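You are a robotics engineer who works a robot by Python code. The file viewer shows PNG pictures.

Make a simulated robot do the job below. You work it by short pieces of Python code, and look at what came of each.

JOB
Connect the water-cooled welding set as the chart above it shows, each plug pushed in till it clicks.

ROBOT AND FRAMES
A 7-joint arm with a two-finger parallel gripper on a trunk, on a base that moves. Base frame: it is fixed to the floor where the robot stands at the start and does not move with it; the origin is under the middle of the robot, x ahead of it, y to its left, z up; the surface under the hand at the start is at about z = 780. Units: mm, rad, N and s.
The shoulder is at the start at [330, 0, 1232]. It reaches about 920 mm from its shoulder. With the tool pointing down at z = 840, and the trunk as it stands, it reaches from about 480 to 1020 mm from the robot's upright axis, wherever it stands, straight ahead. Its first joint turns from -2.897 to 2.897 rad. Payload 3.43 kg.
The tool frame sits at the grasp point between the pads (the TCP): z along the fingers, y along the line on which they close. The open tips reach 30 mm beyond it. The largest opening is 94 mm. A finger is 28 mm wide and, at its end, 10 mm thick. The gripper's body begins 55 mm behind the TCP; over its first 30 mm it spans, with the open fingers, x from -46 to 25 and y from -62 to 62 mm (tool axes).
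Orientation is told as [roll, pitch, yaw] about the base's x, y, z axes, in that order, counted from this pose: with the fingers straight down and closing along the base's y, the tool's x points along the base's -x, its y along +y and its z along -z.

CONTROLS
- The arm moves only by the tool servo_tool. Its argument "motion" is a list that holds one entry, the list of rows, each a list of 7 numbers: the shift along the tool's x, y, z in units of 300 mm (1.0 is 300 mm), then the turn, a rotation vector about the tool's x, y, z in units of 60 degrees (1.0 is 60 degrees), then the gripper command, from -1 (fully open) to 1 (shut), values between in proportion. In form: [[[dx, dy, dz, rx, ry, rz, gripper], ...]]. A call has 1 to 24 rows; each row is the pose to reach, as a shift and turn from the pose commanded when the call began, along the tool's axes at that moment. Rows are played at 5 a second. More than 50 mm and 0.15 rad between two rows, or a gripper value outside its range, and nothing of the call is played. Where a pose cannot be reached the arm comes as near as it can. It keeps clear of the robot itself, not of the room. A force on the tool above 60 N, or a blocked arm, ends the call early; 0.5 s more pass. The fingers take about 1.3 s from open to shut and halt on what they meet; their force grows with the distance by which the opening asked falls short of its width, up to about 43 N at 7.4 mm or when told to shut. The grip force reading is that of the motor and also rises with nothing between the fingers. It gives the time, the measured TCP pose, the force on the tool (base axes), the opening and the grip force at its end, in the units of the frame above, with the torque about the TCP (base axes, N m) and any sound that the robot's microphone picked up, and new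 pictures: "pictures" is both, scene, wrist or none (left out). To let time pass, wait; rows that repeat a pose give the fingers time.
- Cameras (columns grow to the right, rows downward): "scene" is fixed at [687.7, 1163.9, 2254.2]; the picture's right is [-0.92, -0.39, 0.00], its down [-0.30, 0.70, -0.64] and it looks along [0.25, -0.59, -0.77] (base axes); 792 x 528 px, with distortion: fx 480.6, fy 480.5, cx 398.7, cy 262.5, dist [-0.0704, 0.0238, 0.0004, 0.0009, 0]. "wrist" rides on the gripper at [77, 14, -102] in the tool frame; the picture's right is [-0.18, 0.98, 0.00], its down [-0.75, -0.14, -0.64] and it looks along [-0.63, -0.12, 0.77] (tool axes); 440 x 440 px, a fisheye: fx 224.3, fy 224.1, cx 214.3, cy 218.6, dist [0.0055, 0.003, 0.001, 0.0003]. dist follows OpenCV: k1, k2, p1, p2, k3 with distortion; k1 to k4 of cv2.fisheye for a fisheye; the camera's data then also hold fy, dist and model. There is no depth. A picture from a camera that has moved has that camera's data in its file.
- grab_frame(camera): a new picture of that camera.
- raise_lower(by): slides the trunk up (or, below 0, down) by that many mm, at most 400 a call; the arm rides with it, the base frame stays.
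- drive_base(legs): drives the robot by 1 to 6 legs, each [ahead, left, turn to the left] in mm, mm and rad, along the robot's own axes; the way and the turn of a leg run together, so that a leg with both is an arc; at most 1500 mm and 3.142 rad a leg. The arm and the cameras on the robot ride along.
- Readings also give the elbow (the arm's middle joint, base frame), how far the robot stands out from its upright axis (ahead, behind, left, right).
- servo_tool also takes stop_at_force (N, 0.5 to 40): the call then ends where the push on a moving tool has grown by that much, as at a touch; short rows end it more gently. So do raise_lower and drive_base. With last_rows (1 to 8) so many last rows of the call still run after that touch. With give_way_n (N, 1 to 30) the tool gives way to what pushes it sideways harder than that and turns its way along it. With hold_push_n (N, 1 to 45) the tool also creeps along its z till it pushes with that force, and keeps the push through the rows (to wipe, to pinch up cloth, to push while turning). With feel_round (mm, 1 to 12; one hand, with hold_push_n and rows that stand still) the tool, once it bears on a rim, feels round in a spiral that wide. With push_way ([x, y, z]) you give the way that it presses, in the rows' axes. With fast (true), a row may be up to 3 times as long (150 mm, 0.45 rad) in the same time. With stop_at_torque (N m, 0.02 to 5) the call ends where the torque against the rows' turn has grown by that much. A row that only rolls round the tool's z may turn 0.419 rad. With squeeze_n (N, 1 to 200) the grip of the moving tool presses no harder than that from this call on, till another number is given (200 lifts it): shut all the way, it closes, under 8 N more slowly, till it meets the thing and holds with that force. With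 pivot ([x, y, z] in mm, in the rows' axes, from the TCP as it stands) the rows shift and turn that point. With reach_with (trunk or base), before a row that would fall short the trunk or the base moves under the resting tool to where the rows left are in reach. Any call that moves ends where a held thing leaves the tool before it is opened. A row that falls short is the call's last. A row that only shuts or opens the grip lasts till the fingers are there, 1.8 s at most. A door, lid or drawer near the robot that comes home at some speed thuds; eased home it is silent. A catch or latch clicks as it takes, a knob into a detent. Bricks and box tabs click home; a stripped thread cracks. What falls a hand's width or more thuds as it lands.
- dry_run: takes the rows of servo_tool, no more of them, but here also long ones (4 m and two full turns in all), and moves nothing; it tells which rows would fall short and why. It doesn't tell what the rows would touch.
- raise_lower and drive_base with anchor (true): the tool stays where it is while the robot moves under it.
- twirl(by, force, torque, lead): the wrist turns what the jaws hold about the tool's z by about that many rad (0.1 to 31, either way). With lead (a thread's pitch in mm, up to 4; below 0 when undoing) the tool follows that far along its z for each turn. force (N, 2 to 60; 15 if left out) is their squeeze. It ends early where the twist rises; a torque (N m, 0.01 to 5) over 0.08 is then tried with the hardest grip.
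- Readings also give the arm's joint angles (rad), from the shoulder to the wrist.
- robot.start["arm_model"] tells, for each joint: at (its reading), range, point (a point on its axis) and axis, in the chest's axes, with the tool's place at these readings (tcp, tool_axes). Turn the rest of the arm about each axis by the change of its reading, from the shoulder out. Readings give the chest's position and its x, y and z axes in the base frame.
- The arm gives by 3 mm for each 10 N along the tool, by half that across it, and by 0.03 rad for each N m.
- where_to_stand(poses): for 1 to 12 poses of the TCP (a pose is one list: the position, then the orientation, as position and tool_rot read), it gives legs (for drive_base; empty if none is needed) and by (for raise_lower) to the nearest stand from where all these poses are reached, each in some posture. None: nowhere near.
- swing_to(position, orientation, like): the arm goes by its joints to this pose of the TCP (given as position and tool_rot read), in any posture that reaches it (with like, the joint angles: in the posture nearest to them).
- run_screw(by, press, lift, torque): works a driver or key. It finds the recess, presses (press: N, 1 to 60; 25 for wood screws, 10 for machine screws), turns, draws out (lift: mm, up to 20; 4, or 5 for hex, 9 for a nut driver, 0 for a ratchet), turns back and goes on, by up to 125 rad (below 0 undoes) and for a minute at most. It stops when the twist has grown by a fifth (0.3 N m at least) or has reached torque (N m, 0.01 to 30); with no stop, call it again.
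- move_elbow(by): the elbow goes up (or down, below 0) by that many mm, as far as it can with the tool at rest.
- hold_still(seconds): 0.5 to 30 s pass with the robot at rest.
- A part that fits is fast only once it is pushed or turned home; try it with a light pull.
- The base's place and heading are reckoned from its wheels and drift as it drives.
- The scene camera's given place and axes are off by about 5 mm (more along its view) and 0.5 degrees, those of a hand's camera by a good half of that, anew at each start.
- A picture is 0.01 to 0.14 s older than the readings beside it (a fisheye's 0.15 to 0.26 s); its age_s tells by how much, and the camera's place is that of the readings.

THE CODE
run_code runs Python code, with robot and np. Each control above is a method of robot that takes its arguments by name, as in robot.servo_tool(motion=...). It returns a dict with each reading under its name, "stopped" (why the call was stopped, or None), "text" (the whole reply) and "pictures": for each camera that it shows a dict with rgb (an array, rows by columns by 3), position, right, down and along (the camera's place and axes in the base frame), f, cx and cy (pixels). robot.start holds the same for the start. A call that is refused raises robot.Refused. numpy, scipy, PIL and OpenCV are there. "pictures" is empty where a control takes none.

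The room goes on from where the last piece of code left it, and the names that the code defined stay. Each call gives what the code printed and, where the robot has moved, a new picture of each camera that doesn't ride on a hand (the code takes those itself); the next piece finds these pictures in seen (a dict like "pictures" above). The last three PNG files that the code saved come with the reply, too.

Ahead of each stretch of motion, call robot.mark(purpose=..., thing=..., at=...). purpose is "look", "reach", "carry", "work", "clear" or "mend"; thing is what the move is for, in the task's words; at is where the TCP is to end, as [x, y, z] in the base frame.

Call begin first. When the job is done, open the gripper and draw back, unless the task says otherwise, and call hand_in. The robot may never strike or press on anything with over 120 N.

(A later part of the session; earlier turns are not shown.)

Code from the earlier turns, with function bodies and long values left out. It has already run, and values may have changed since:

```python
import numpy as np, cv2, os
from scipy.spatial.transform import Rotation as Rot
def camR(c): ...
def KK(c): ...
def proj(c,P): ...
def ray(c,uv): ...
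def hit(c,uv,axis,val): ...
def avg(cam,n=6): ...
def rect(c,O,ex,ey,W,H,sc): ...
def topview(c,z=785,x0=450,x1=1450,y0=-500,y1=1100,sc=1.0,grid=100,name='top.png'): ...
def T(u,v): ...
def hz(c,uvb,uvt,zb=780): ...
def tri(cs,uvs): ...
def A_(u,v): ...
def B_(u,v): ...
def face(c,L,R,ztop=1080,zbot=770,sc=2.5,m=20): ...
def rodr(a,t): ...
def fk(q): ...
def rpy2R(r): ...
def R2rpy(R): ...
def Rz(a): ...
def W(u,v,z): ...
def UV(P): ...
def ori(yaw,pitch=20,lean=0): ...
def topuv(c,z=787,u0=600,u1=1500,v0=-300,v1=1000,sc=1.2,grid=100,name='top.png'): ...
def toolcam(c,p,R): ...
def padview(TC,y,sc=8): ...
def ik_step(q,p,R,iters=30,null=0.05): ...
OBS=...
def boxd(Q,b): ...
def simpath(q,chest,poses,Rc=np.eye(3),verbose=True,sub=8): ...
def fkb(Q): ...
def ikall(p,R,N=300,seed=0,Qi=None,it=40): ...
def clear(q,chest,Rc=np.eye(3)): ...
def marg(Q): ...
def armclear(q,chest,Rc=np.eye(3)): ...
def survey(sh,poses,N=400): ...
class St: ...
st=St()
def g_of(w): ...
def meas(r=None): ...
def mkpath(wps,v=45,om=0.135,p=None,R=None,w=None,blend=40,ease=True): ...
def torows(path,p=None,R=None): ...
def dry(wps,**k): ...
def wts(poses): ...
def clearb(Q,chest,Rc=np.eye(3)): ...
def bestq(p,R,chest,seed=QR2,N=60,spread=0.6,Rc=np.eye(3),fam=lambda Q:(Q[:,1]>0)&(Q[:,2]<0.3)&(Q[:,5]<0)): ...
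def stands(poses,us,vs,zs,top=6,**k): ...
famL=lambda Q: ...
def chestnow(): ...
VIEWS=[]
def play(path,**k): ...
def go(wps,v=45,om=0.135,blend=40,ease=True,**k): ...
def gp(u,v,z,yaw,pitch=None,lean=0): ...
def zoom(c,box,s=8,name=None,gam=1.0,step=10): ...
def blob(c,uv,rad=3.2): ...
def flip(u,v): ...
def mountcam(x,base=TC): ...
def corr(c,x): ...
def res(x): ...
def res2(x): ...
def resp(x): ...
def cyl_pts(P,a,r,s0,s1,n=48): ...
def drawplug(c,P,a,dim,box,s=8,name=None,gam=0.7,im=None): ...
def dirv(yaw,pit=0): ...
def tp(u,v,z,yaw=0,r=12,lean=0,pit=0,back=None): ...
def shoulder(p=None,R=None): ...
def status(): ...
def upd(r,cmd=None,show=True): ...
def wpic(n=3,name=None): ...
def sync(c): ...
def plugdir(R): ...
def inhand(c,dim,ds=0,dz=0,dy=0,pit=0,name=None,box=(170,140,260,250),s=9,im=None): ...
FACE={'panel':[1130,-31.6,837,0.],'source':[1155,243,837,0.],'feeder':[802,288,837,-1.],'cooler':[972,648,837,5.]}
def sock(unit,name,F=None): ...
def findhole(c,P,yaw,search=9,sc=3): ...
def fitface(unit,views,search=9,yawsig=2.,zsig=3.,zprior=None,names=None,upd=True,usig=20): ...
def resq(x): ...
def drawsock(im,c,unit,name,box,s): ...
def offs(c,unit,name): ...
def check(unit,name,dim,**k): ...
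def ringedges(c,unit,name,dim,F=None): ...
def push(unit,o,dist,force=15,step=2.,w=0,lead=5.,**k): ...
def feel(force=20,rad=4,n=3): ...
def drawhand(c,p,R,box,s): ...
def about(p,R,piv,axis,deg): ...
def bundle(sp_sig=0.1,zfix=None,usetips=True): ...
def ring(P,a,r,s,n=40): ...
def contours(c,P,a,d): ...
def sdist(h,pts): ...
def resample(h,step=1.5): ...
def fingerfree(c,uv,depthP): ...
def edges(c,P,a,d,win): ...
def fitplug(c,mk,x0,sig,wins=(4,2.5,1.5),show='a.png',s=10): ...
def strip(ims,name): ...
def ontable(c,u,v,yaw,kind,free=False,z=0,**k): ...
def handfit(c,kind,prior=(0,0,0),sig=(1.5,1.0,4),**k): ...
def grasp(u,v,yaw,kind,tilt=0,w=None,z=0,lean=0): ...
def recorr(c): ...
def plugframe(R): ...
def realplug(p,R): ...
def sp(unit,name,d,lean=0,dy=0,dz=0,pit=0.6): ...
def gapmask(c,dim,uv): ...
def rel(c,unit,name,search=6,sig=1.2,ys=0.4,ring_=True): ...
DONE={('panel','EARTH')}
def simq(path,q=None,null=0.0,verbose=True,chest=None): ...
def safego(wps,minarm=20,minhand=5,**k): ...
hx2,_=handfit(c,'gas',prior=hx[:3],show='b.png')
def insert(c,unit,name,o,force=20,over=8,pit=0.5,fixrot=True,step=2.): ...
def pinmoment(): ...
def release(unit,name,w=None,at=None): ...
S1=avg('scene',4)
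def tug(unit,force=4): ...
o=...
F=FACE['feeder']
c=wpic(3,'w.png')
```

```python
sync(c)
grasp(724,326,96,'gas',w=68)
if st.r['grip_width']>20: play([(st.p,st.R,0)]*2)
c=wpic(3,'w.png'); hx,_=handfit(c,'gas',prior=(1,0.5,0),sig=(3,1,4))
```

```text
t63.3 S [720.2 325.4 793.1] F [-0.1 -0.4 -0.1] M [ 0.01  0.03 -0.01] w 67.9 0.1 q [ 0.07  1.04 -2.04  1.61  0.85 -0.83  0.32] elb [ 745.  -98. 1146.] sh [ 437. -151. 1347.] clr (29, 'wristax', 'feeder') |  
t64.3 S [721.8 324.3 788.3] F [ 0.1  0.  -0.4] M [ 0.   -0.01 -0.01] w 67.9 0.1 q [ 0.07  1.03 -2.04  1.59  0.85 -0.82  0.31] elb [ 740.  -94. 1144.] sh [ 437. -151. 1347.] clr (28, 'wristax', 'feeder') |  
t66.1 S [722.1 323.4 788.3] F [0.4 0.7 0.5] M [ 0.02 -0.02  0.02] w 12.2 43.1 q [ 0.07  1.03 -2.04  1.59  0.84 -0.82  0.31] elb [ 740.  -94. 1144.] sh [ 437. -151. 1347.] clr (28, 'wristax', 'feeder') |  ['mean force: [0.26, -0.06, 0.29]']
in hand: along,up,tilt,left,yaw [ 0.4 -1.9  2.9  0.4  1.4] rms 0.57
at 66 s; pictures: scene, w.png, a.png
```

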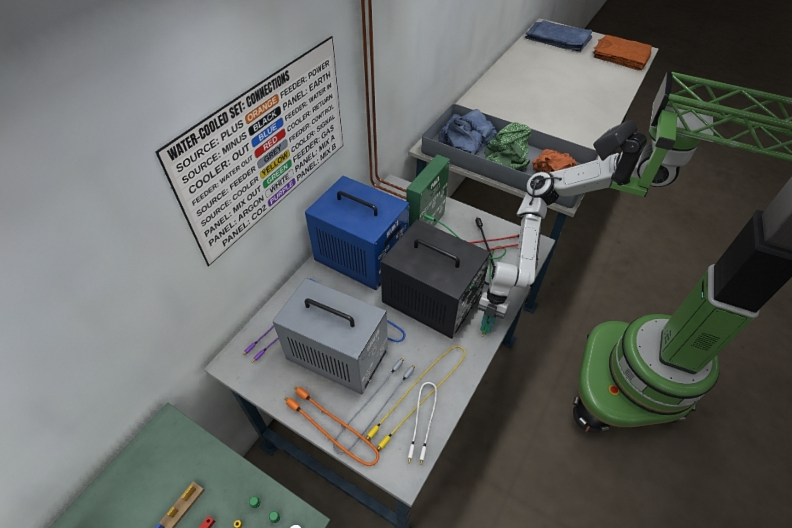

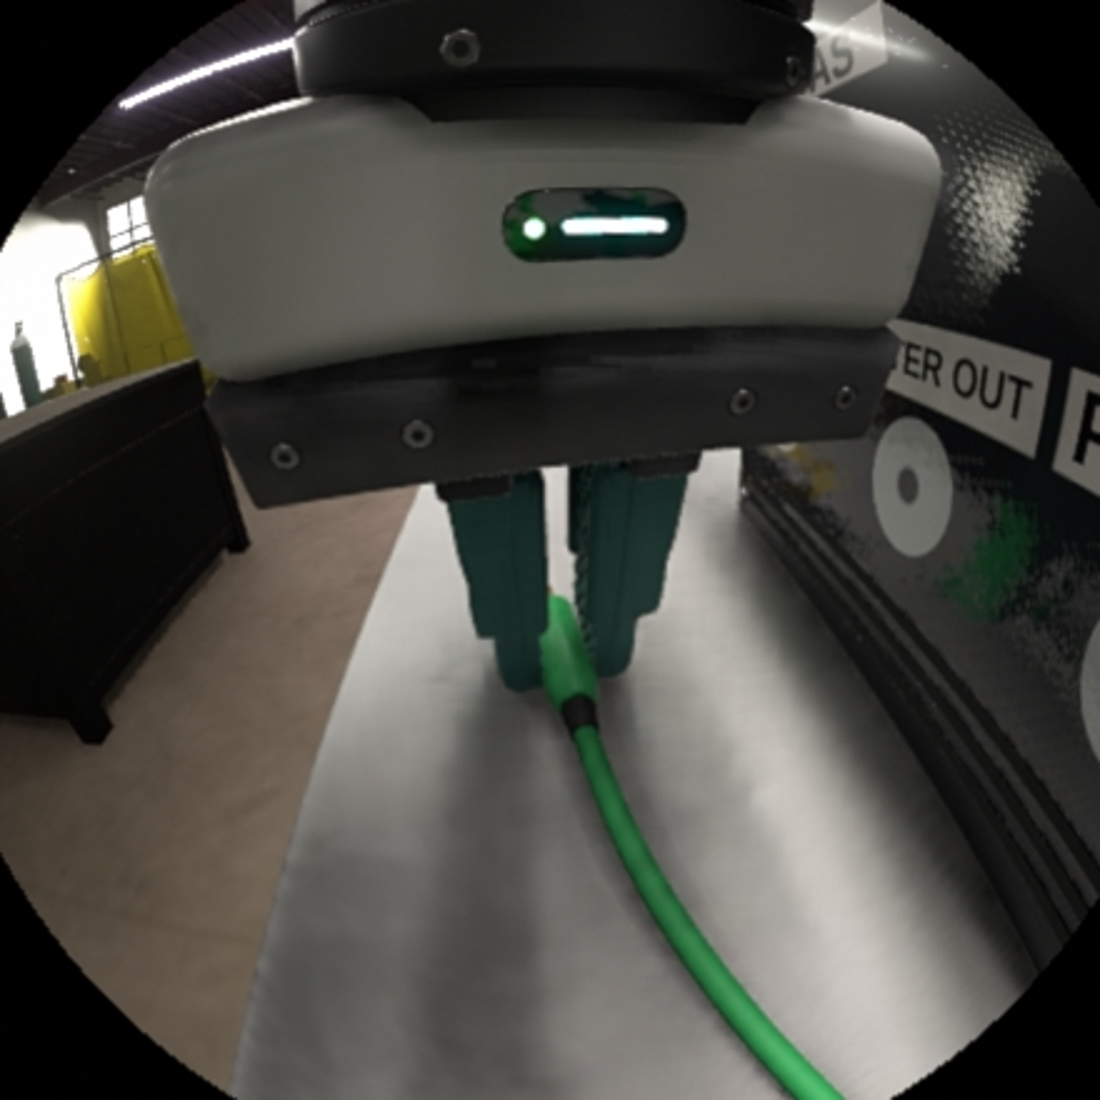

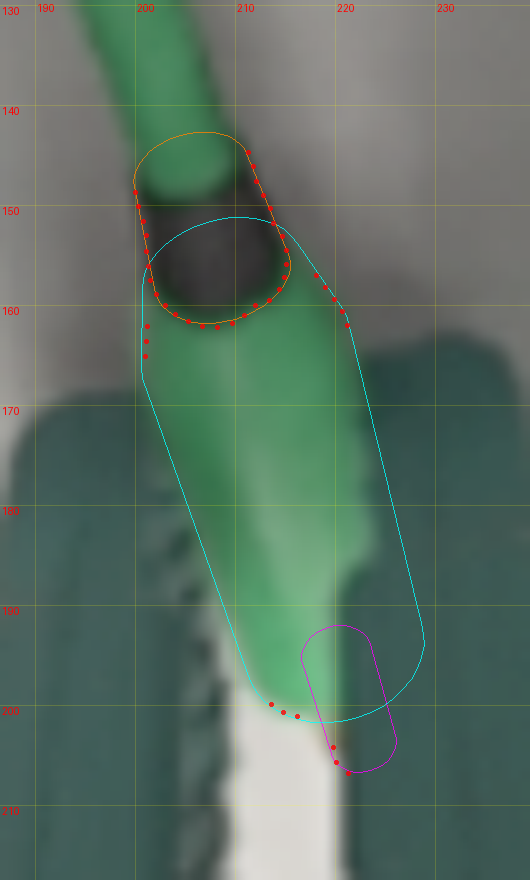

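```python
_edges=edges
def edges(c,P,a,d,win):
    E=_edges(c,P,a,d,win)
    if (E[:,0]==0).sum()<5: E=E[E[:,0]!=0]
    # the few points on the body's front rim count double
    f=proj(c,P); b=proj(c,P-a*30); t=(f-b)/np.linalg.norm(f-b); fr=(E[:,0]==1)&((E[:,1:3]-f)@t>1)
    if 0<fr.sum()<8: E=np.r_[E,E[fr],E[fr]]
    return E
hx,_=handfit(c,'gas',prior=(-1,-1.3,0),sig=(2,0.5,4),show=None); st.hx=hx
robot.mark(purpose='carry',thing='green plug to FEEDER: GAS',at=[float(x) for x in sp('feeder','GAS',0)[0]])
safego([(*tp(712,324,830,94,7),0),(*tp(700,335,905,50,7),0),(*sp('feeder','GAS',70),0),(*sp('feeder','GAS',27),0)],v=40)
c=wpic(4); hx2,_=handfit(c,'gas',prior=hx[:3],sig=(1,0.6,4),show='b.png'); st.hx=hx2; o,F=rel(c,'feeder','GAS')
```

```text
in hand: along,up,tilt,left,yaw [-0.8 -1.6  1.8 -0.   0.7] rms 0.39
16 rows; end q [-0.24  0.89 -1.46  1.57  0.54 -1.76  1.85] elb [ 692.   -8. 1117.] arm (32, 'feeder', 'wristax', 0) hand (16, 'feeder', 'body', 0) margin (0.2, 'j6', 13) err 0.0
t69.7 S [777.4 326.4 924.3] F [-0.5  0.3 -0.4] M [0.01 0.   0.  ] w 12.3 43.4 q [-0.24  0.89 -1.46  1.58  0.54 -1.78  1.86] elb [ 693.   -9. 1118.] sh [ 437. -151. 1346.] clr (96, 'elb', 'feeder') |  
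in hand: along,up,tilt,left,yaw [-1.2 -1.4  1.8 -0.3  0.4] rms 0.57
rel: shoulder before, tip left, tip up [35.  -0.9  3. ] yaw,pitch [-0.4  0.6] face [809.1 278.5 840.1  -0.9] ['WATER IN', 'WATER OUT', 'POWER', 'CONTROL'] 4 edge pts, chi 11.8
at 70 s; pictures: scene, b.png, a.png
```

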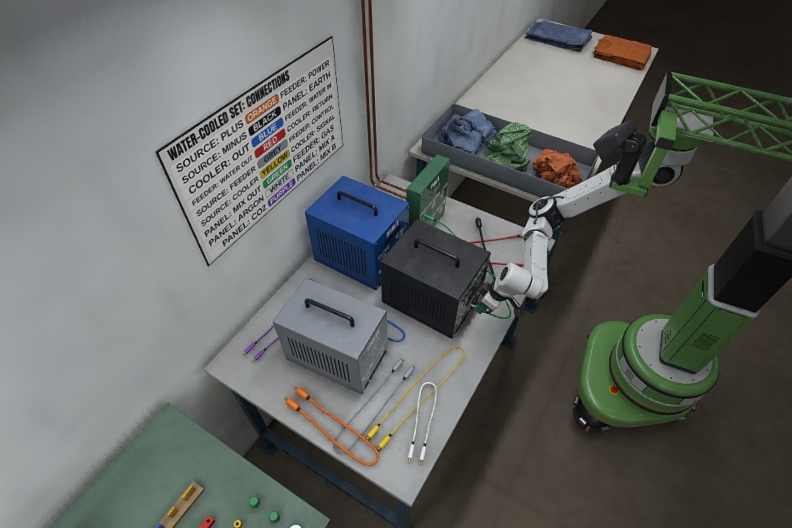

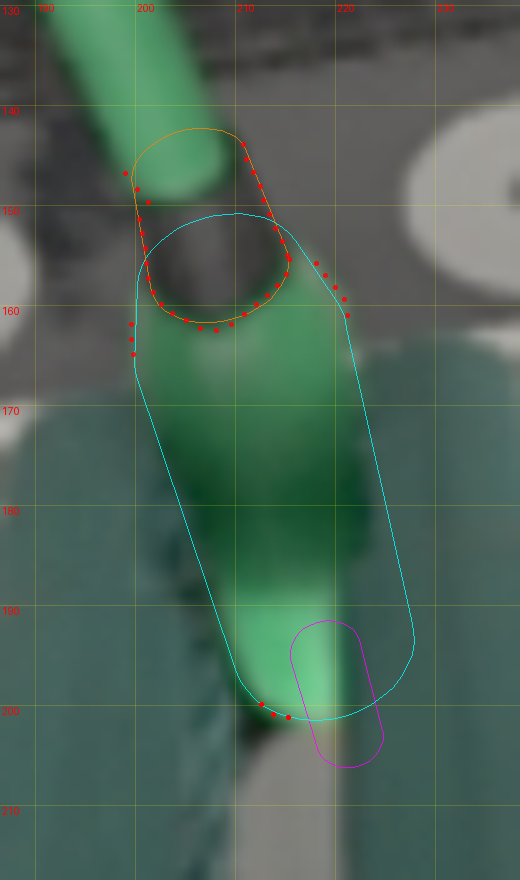

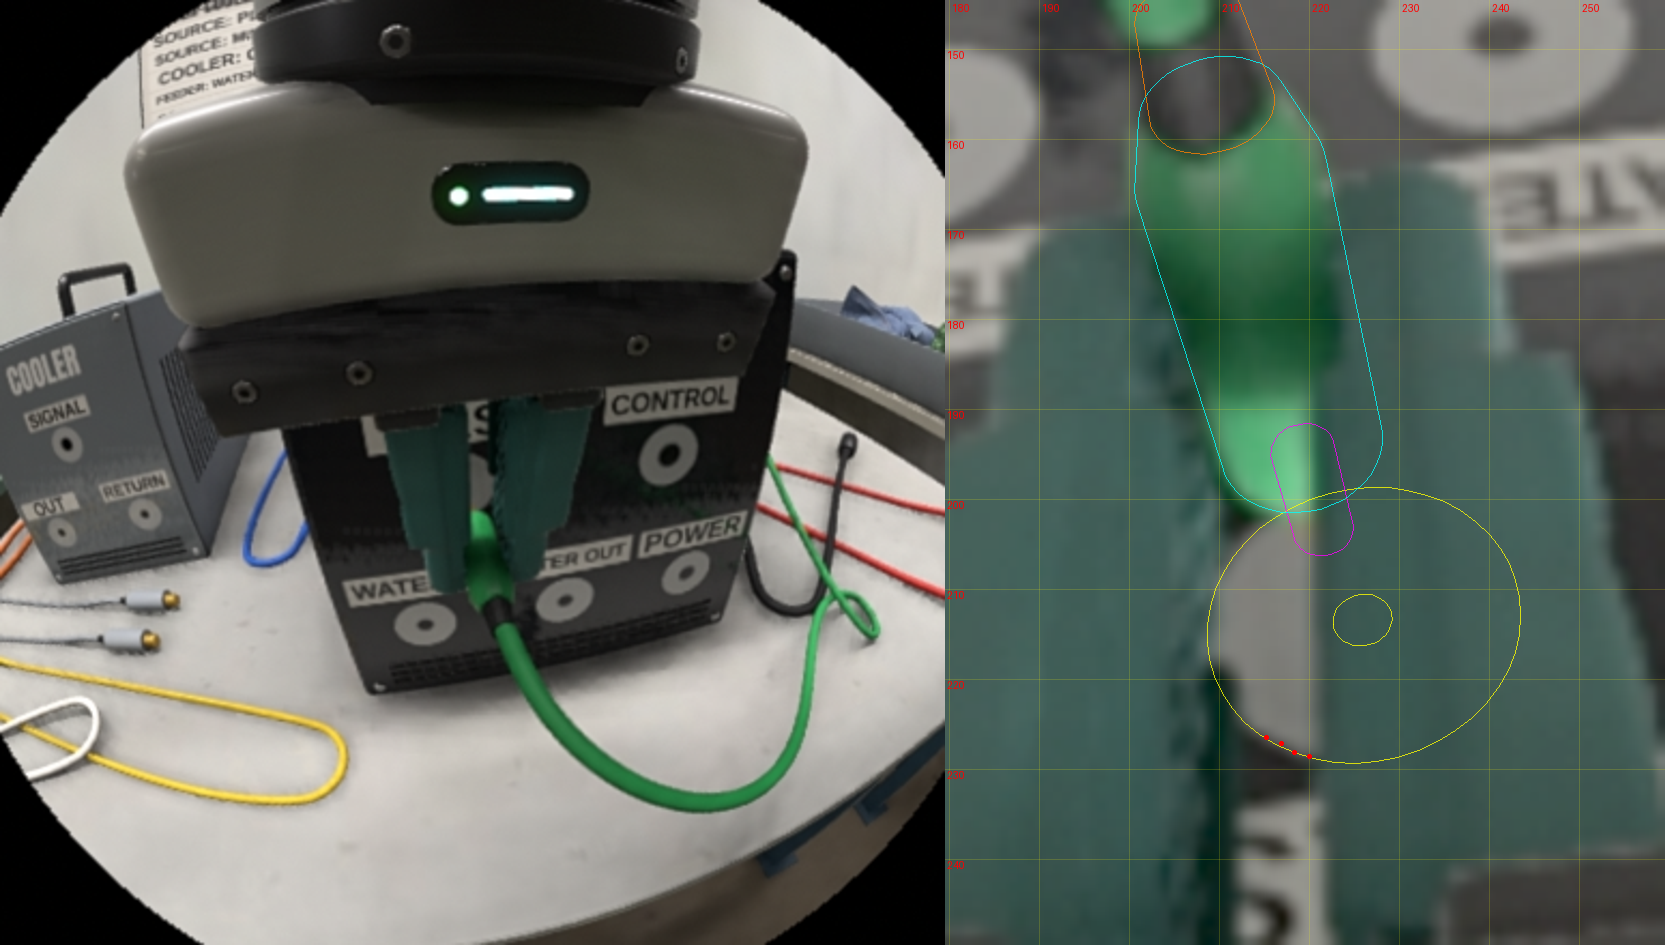

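```python
def closein(unit,name,o,to=19):
    y=FACE[unit][3]; a=dirv(y); b=dirv(y+90); p=st.p-o[1]*b-[0,0,o[2]]; d=o[0]-to
    return play([(p+a*d*0.6,st.R,0),(p+a*d,st.R,0),(p+a*d,st.R,0)])
o,F=rel(c,'feeder','GAS',sig=5); FACE['feeder']=list(F)
closein('feeder','GAS',o)
c=wpic(4); o,F=rel(c,'feeder','GAS',sig=3)
r=insert(c,'feeder','GAS',o,force=16,over=7); print(pinmoment())
c=wpic(3); o,F=rel(c,'feeder','GAS',sig=3)
```

```text
rel: shoulder before, tip left, tip up [35.3 -0.8  3.3] yaw,pitch [-0.4  0.6] face [809.4 278.3 839.8  -0.9] ['WATER IN', 'WATER OUT', 'POWER', 'CONTROL'] 4 edge pts, chi 2.1
t70.5 S [794.8 327.4 919.4] F [-0.2 -1.  -0.3] M [ 0.01 -0.04  0.02] w 12.3 43.1 q [-0.23  0.9  -1.46  1.54  0.54 -1.74  1.83] elb [ 696.  -10. 1120.] sh [ 437. -151. 1346.] clr (90, 'elb', 'feeder') |  
rel: shoulder before, tip left, tip up [16.2 -0.3 -1.6] yaw,pitch [-0.4  0.7] face [809.2 277.8 840.8  -0.8] ['WATER IN', 'WATER OUT', 'POWER', 'CONTROL'] 3 edge pts, chi 0.7
t74.1 S [810.5 328.2 920.4] F [-3.9 -0.2  1. ] M [0.04 0.09 0.01] w 12.2 42.7 q [-0.23  0.92 -1.45  1.51  0.56 -1.71  1.8 ] elb [ 701.  -13. 1124.] sh [ 437. -151. 1347.] clr (87, 'elb', 'feeder') | stopped in row 14: the force on the tool changed by as much as was asked; the commanded pose now lies on the row's line, as far along as the tool got ['heard: snap', "stopped in row 14: the force on the tool changed by as much as was asked; the commanded pose now lies on the row's line, as far along as the tool got"]
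SNAP
[0.04 0.   0.02]
rel: shoulder before, tip left, tip up [-1.2  0.3  0. ] yaw,pitch [-0.2  0. ] face [807.1 278.4 839.2  -0.7] ['WATER IN', 'WATER OUT', 'POWER', 'CONTROL'] 1 edge pts, chi 1.0
at 74 s; pictures: scene, a.png
```

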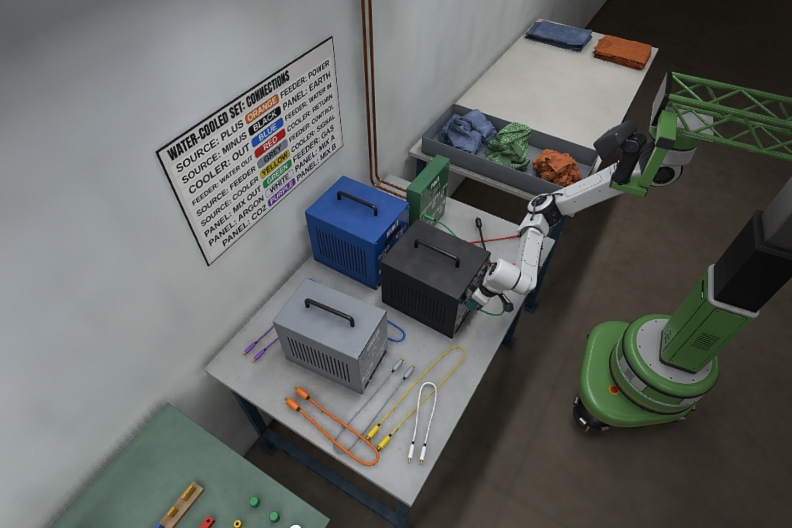

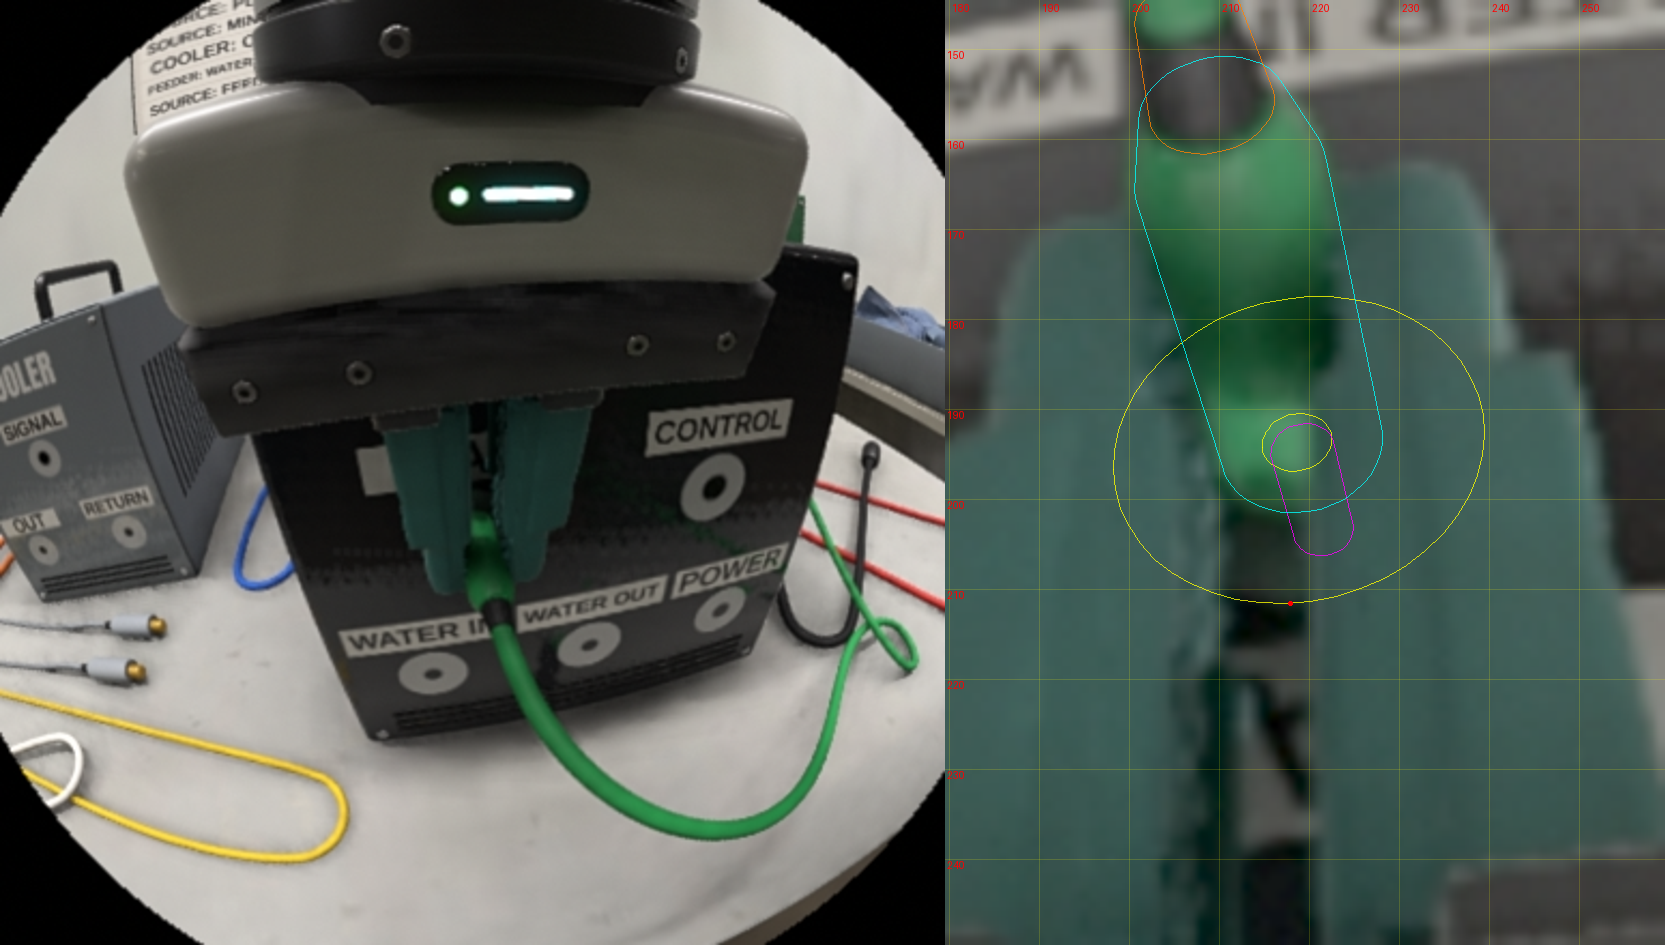

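```python
f=tug('feeder')
release('feeder','GAS'); st.hx=np.zeros(5); FACE['feeder']=[808.3,278.2,840,-0.8]
robot.mark(purpose='reach',thing="the feeder's handle",at=[float(x) for x in W(905,277,1058)])
OBS['fh']=[870,1045,268,285,1068]
Rh=ori(-1,0)
safego([(st.p+W(-15,0,45),st.R,28),(W(740,315,1060),ori(-1,16),40),(W(800,290,1135),ori(-1,6),50),(W(885,277,1128),Rh,50)])
c=wpic(3,'w.png')
topuv(c,z=1058,u0=820,u1=1080,v0=200,v1=360,sc=4,grid=20)
```

```text
t75.0 S [810.5 328.2 920.3] F [3.9 0.9 0. ] M [ 0.02 -0.08  0.03] w 12.2 42.6 q [-0.23  0.92 -1.46  1.51  0.56 -1.71  1.8 ] elb [ 698.  -10. 1125.] sh [ 437. -151. 1347.] clr (87, 'elb', 'feeder') |  ['mean force: [3.37, -0.06, -0.39]']
   pull 3.3 N, hand moved 0.2
t76.0 S [807.1 328.9 921.5] F [0.3 0.  0.6] M [0.02 0.02 0.04] w 28.5 0.0 q [-0.23  0.92 -1.46  1.51  0.56 -1.71  1.8 ] elb [ 699.   -9. 1125.] sh [ 437. -151. 1347.] clr (88, 'elb', 'feeder') |  ['mean force: [1.67, -0.04, -0.24]']
8 rows; end q [-0.03  1.4  -1.4   1.45  1.38 -1.72  1.61] elb [ 792.  -52. 1292.] arm (94, 'feeder', 'elb', 0) hand (22, 'feeder', 'body', 0) margin (0.12, 'j6', 1) err 0.0
t78.7 S [ 903.6  278.7 1091.5] F [ 0.4 -0.1  0.6] M [-0.02 -0.02 -0.02] w 50.6 0.1 q [-0.04  1.4  -1.38  1.44  1.37 -1.73  1.6 ] elb [ 789.  -51. 1287.] sh [ 437. -150. 1347.] clr (157, 'cam', 'fh') |
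at 79 s; pictures: scene, w.png, top.png
```

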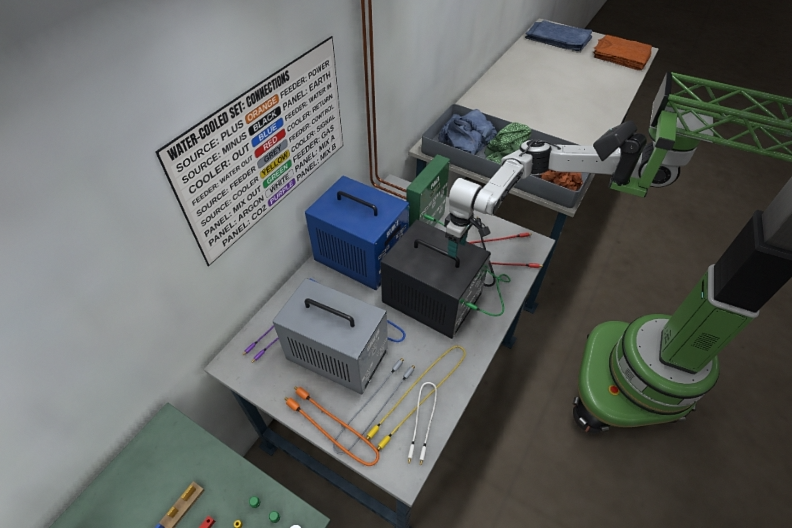

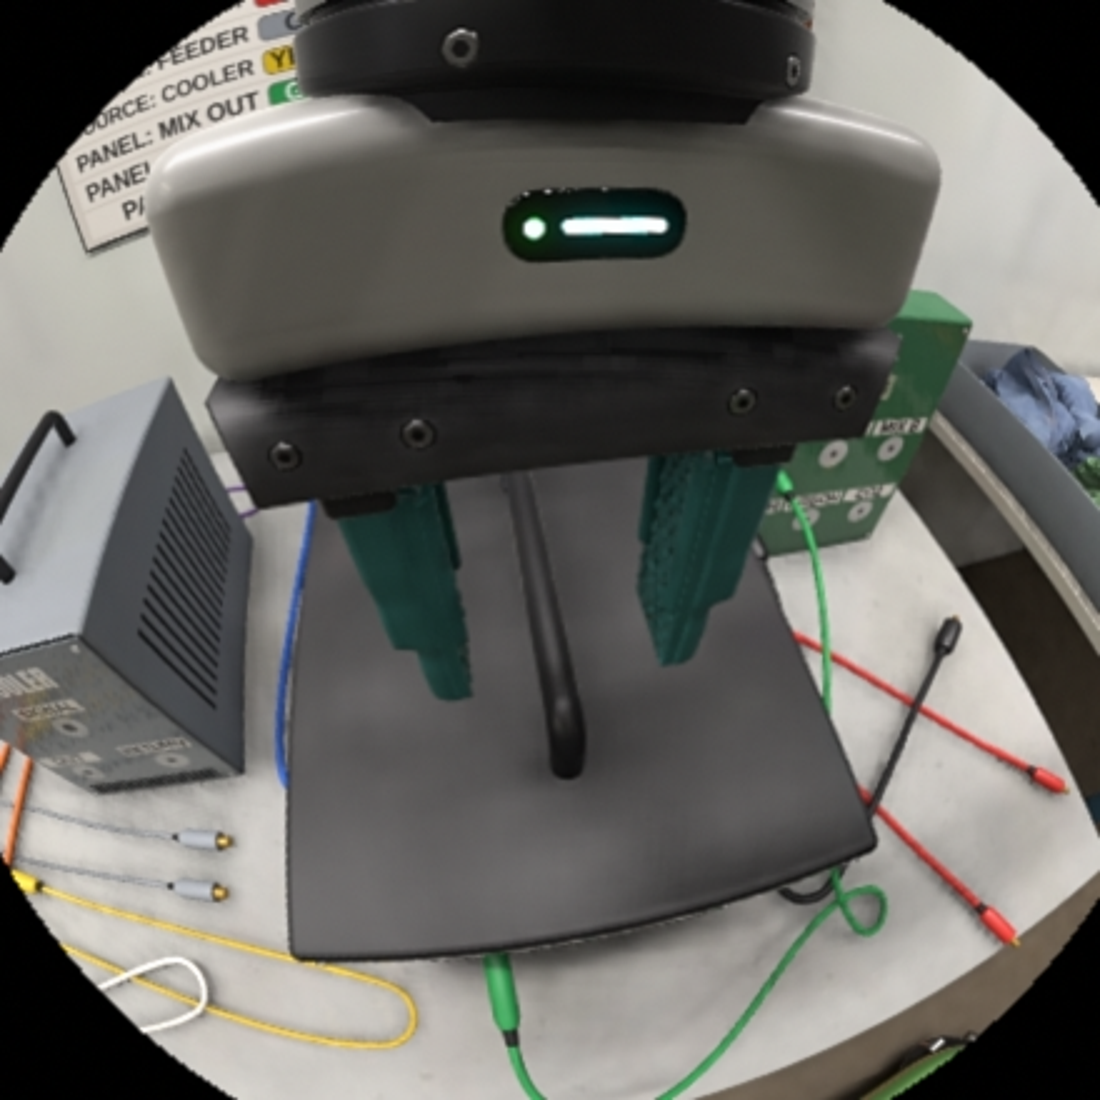

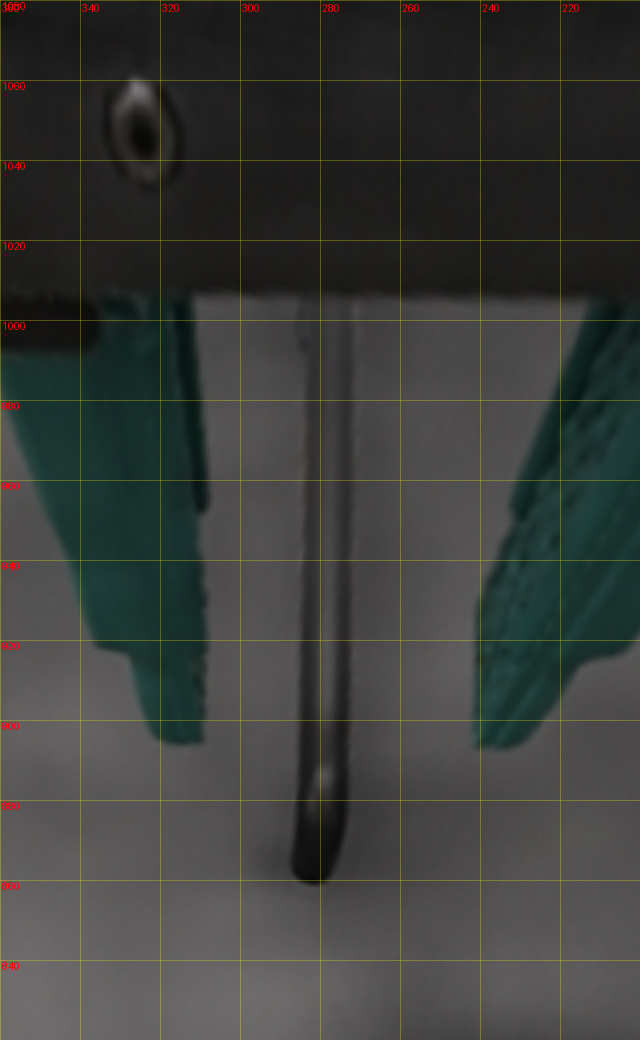

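```python
sync(c); Rh=ori(-0.8,0)
go([(W(904,278.5,1095),Rh,36),(W(906,278.5,1059),Rh,30)],v=25,blend=10)
play([(st.p,st.R,0)]*3)
c=wpic(3,'w.png'); p_grip=meas()[0].copy()
robot.mark(purpose='work',thing="draw the feeder forward to free the source's sockets",at=[float(x) for x in W(736,280,1059)])
r=play([(st.p+[0,0,z],st.R,0) for z in (2,4,6,8,8,8,8)]); print(r['text'])
S1=avg('scene',4); topuv(S1,u0=600,u1=1200,v0=-300,v1=500,sc=1.8,grid=50)
```

```text
t80.0 S [ 924.4  278.9 1020.8] F [ 0.7 -0.1  0.3] M [-0.03  0.04  0.01] w 30.4 0.0 q [-0.06  1.31 -1.45  1.32  1.29 -1.62  1.51] elb [ 780.  -44. 1258.] sh [ 437. -150. 1350.] clr (84, 'cam', 'fh') |  
t81.3 S [ 925.   276.7 1024.6] F [-0.7 -2.5  4.6] M [-0.07 -0.02 -0.08] w 13.6 42.7 q [-0.06  1.32 -1.45  1.33  1.29 -1.62  1.52] elb [ 783.  -45. 1260.] sh [ 437. -150. 1350.] clr (87, 'cam', 'fh') |  ['mean force: [-0.87, -1.36, 3.54]']
t82.8 S [ 925.1  276.6 1024.6] F [ 3.3  3.6 -7.2] M [-0.   -0.04 -0.11] w 13.6 43.1 q [-0.06  1.31 -1.45  1.33  1.29 -1.62  1.52] elb [ 783.  -45. 1260.] sh [ 437. -150. 1350.] clr (87, 'cam', 'fh') |  ['mean force: [4.09, 2.82, -7.24]']
time_s: 82.8
position: [937.7, 144.3, 1061.4]
tool_rot: [0.0, -0.004, -0.158]
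contact_force: [3.8, 3.1, -7.2]
mean force: [4.09, 2.82, -7.24]
ft_torque: [-0.01, -0.04, -0.11]
grip_width: 13.6
finger_force: 43.1
joint angles: [-0.056, 1.314, -1.447, 1.332, 1.29, -1.625, 1.518]
elbow: [768.9, -156.4, 1259.6]
joints allow a turn about the tool's z of: [1.571, -4.538]
trunk travel left (down, up): [-543.0, 67.0]
robot x, y, heading: [79.9, -210.1, -0.002]
stands out: [902.0, 449.0, 411.0, 348.0]
chest position: [411.3, -210.7, 1349.5]
chest axes: [[1.0, -0.0051, -0.0006], [0.0051, 1.0, -0.0003], [0.0006, 0.0003, 1.0]]
at 83 s; pictures: scene, w.png, top.png
```

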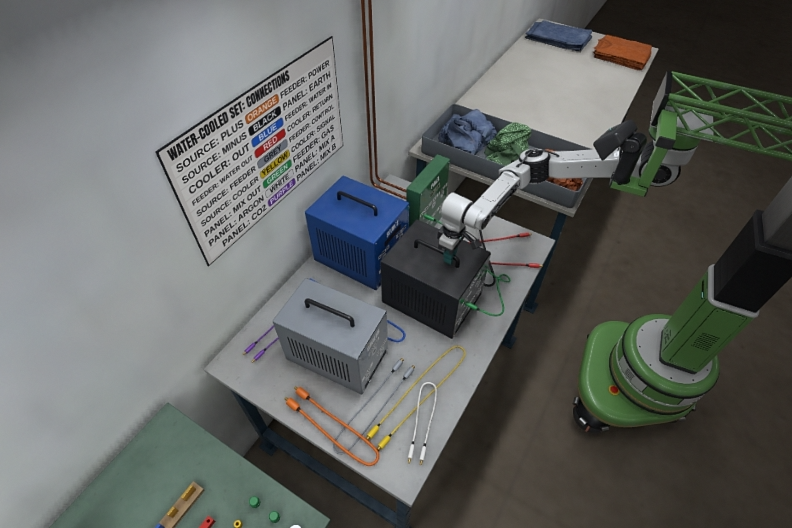

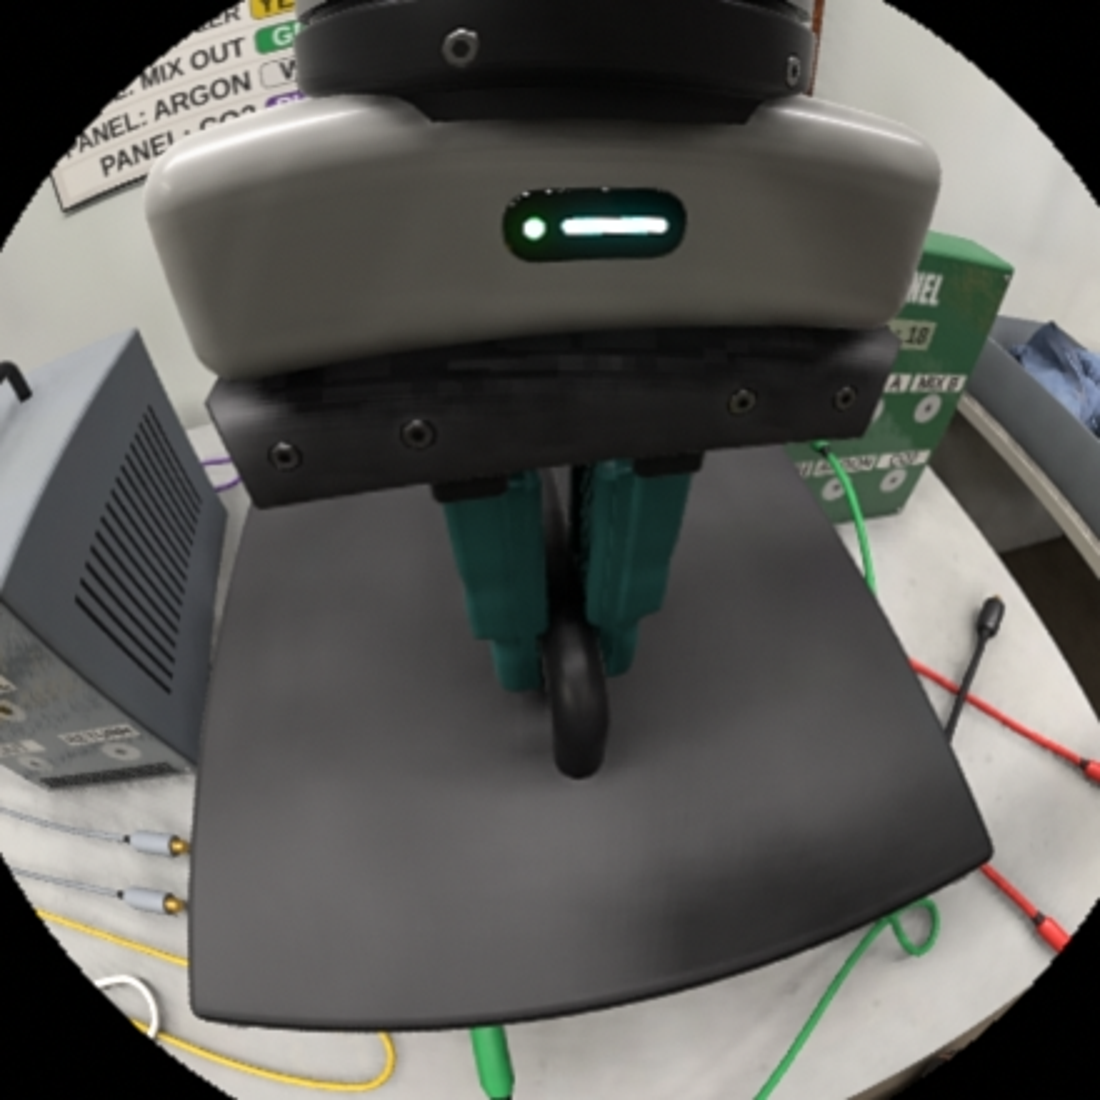

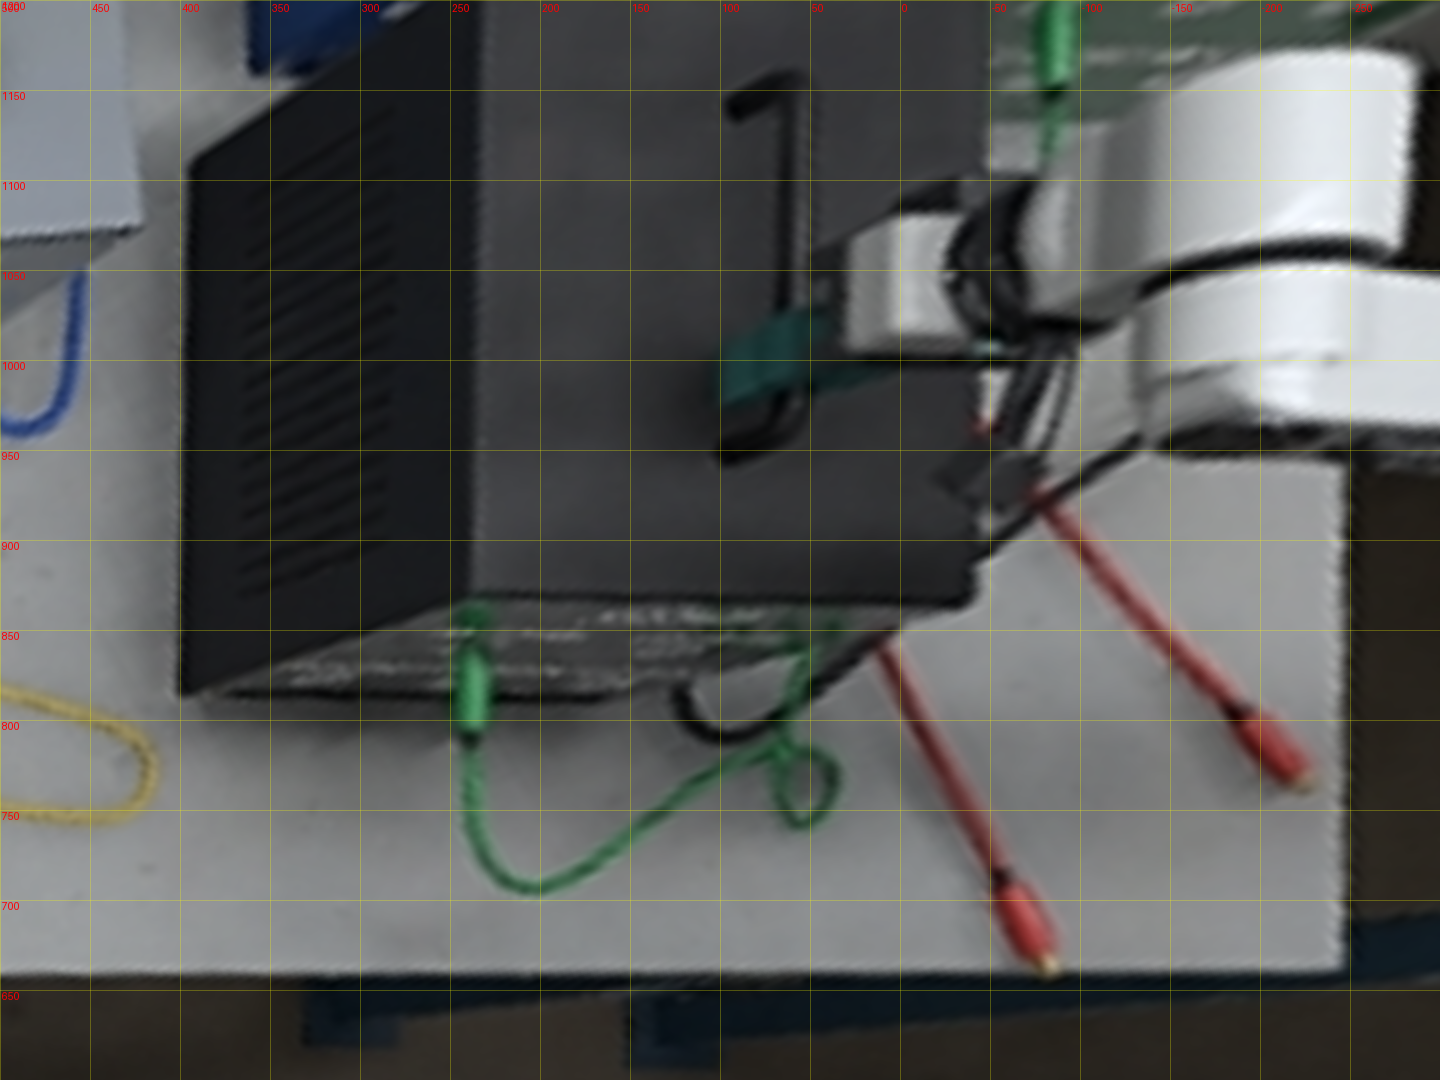

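```python
r=play([(st.p+W(1,1.5,0)+[0,0,z],st.R,0) for z in (3,6,9,12,12,12,12)])
print(UV(meas()[0]-p_grip).round(1)); c=wpic(3,'w.png')
```

```text
t84.3 S [ 924.1  277.8 1028.9] F [ -2.9  -2.1 -32.7] M [-0.01  0.02 -0.16] w 13.6 43.0 q [-0.06  1.32 -1.44  1.33  1.3  -1.64  1.52] elb [ 785.  -42. 1258.] sh [ 437. -151. 1349.] clr (90, 'cam', 'fh') |  ['mean force: [-2.57, -1.18, -31.67]']
[-0.7  1.2  4.4]
at 84 s; pictures: scene, w.png
```

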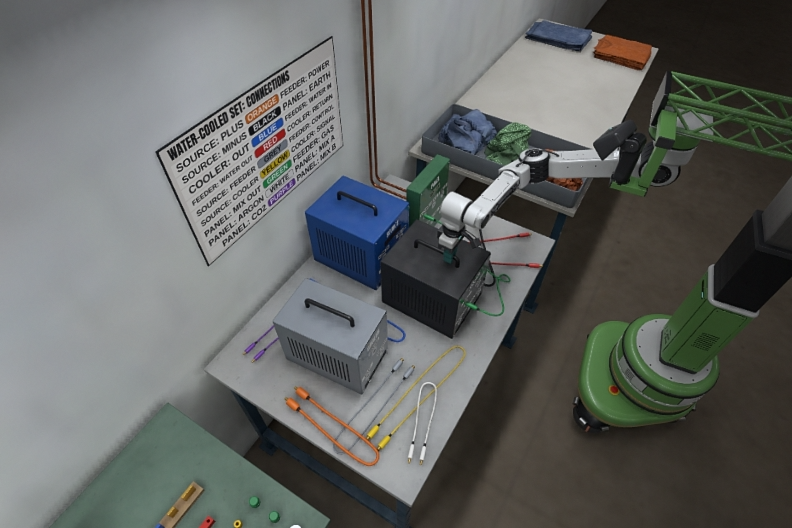

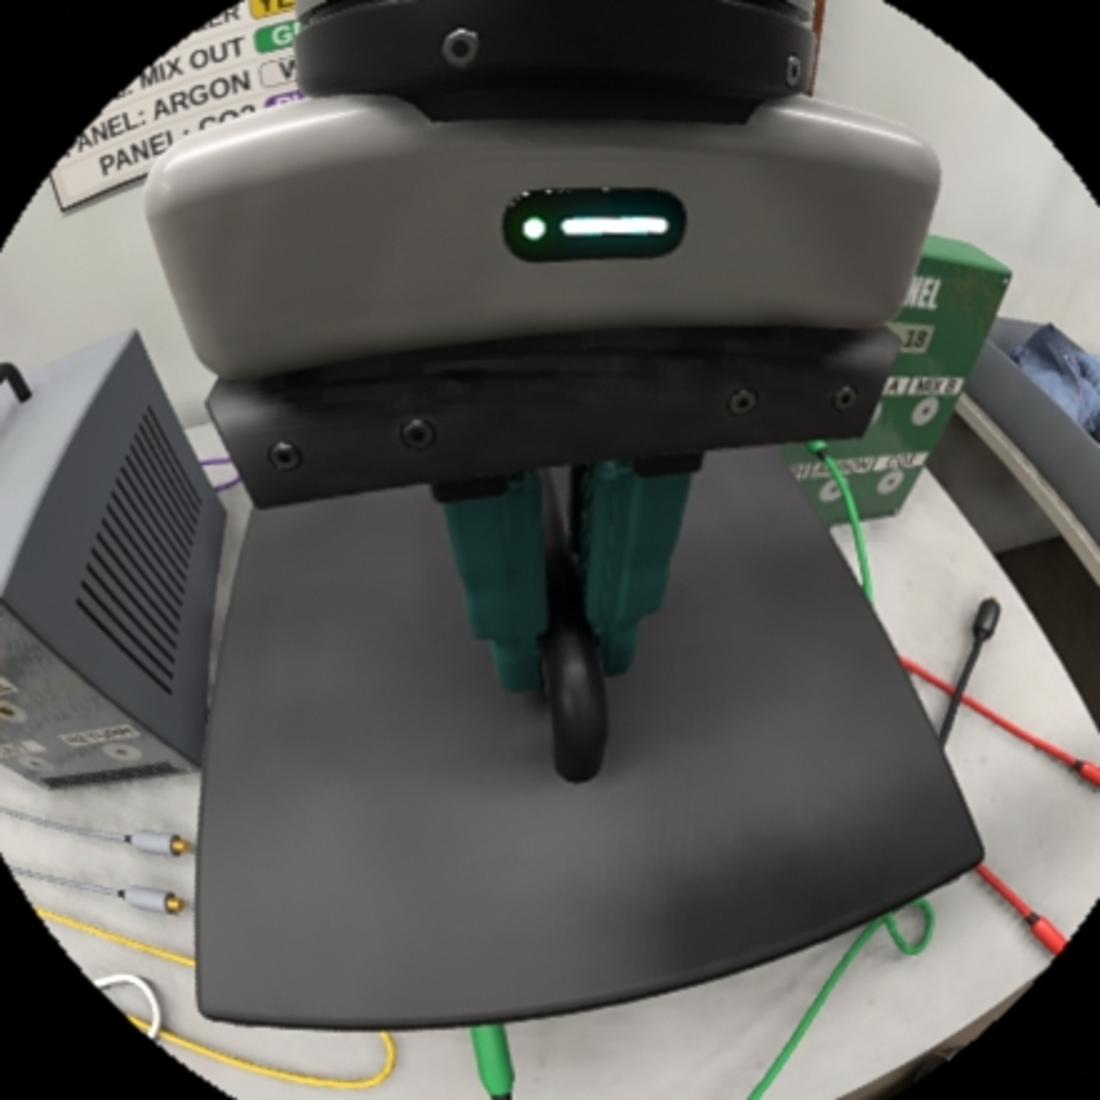

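```python
a=dirv(-0.8); p1=meas()[0].copy()
r=play([(st.p-a*d-[0,0,2],st.R,0) for d in (3,6,9,12,15,18,21,21,21)],stop_at_force=32)
print(UV(meas()[0]-p1).round(1)); c=wpic(3,'w.png')
```

```text
t86.5 S [ 918.2  275.8 1036.5] F [ 0.9 -3.8 -7.8] M [-0.09 -0.07 -0.06] w 14.0 42.6 q [-0.04  1.31 -1.44  1.4   1.26 -1.65  1.56] elb [ 785.  -52. 1258.] sh [ 435. -152. 1348.] clr (99, 'cam', 'fh') | stopped in row 8: the force on the tool changed by as much as was asked; the commanded pose now lies on the row's line, as far along as the tool got ["stopped in row 8: the force on the tool changed by as much as was asked; the commanded pose now lies on the row's line, as far along as the tool got"]
[-7.4 -2.2  6.9]
at 86 s; pictures: scene, w.png
```

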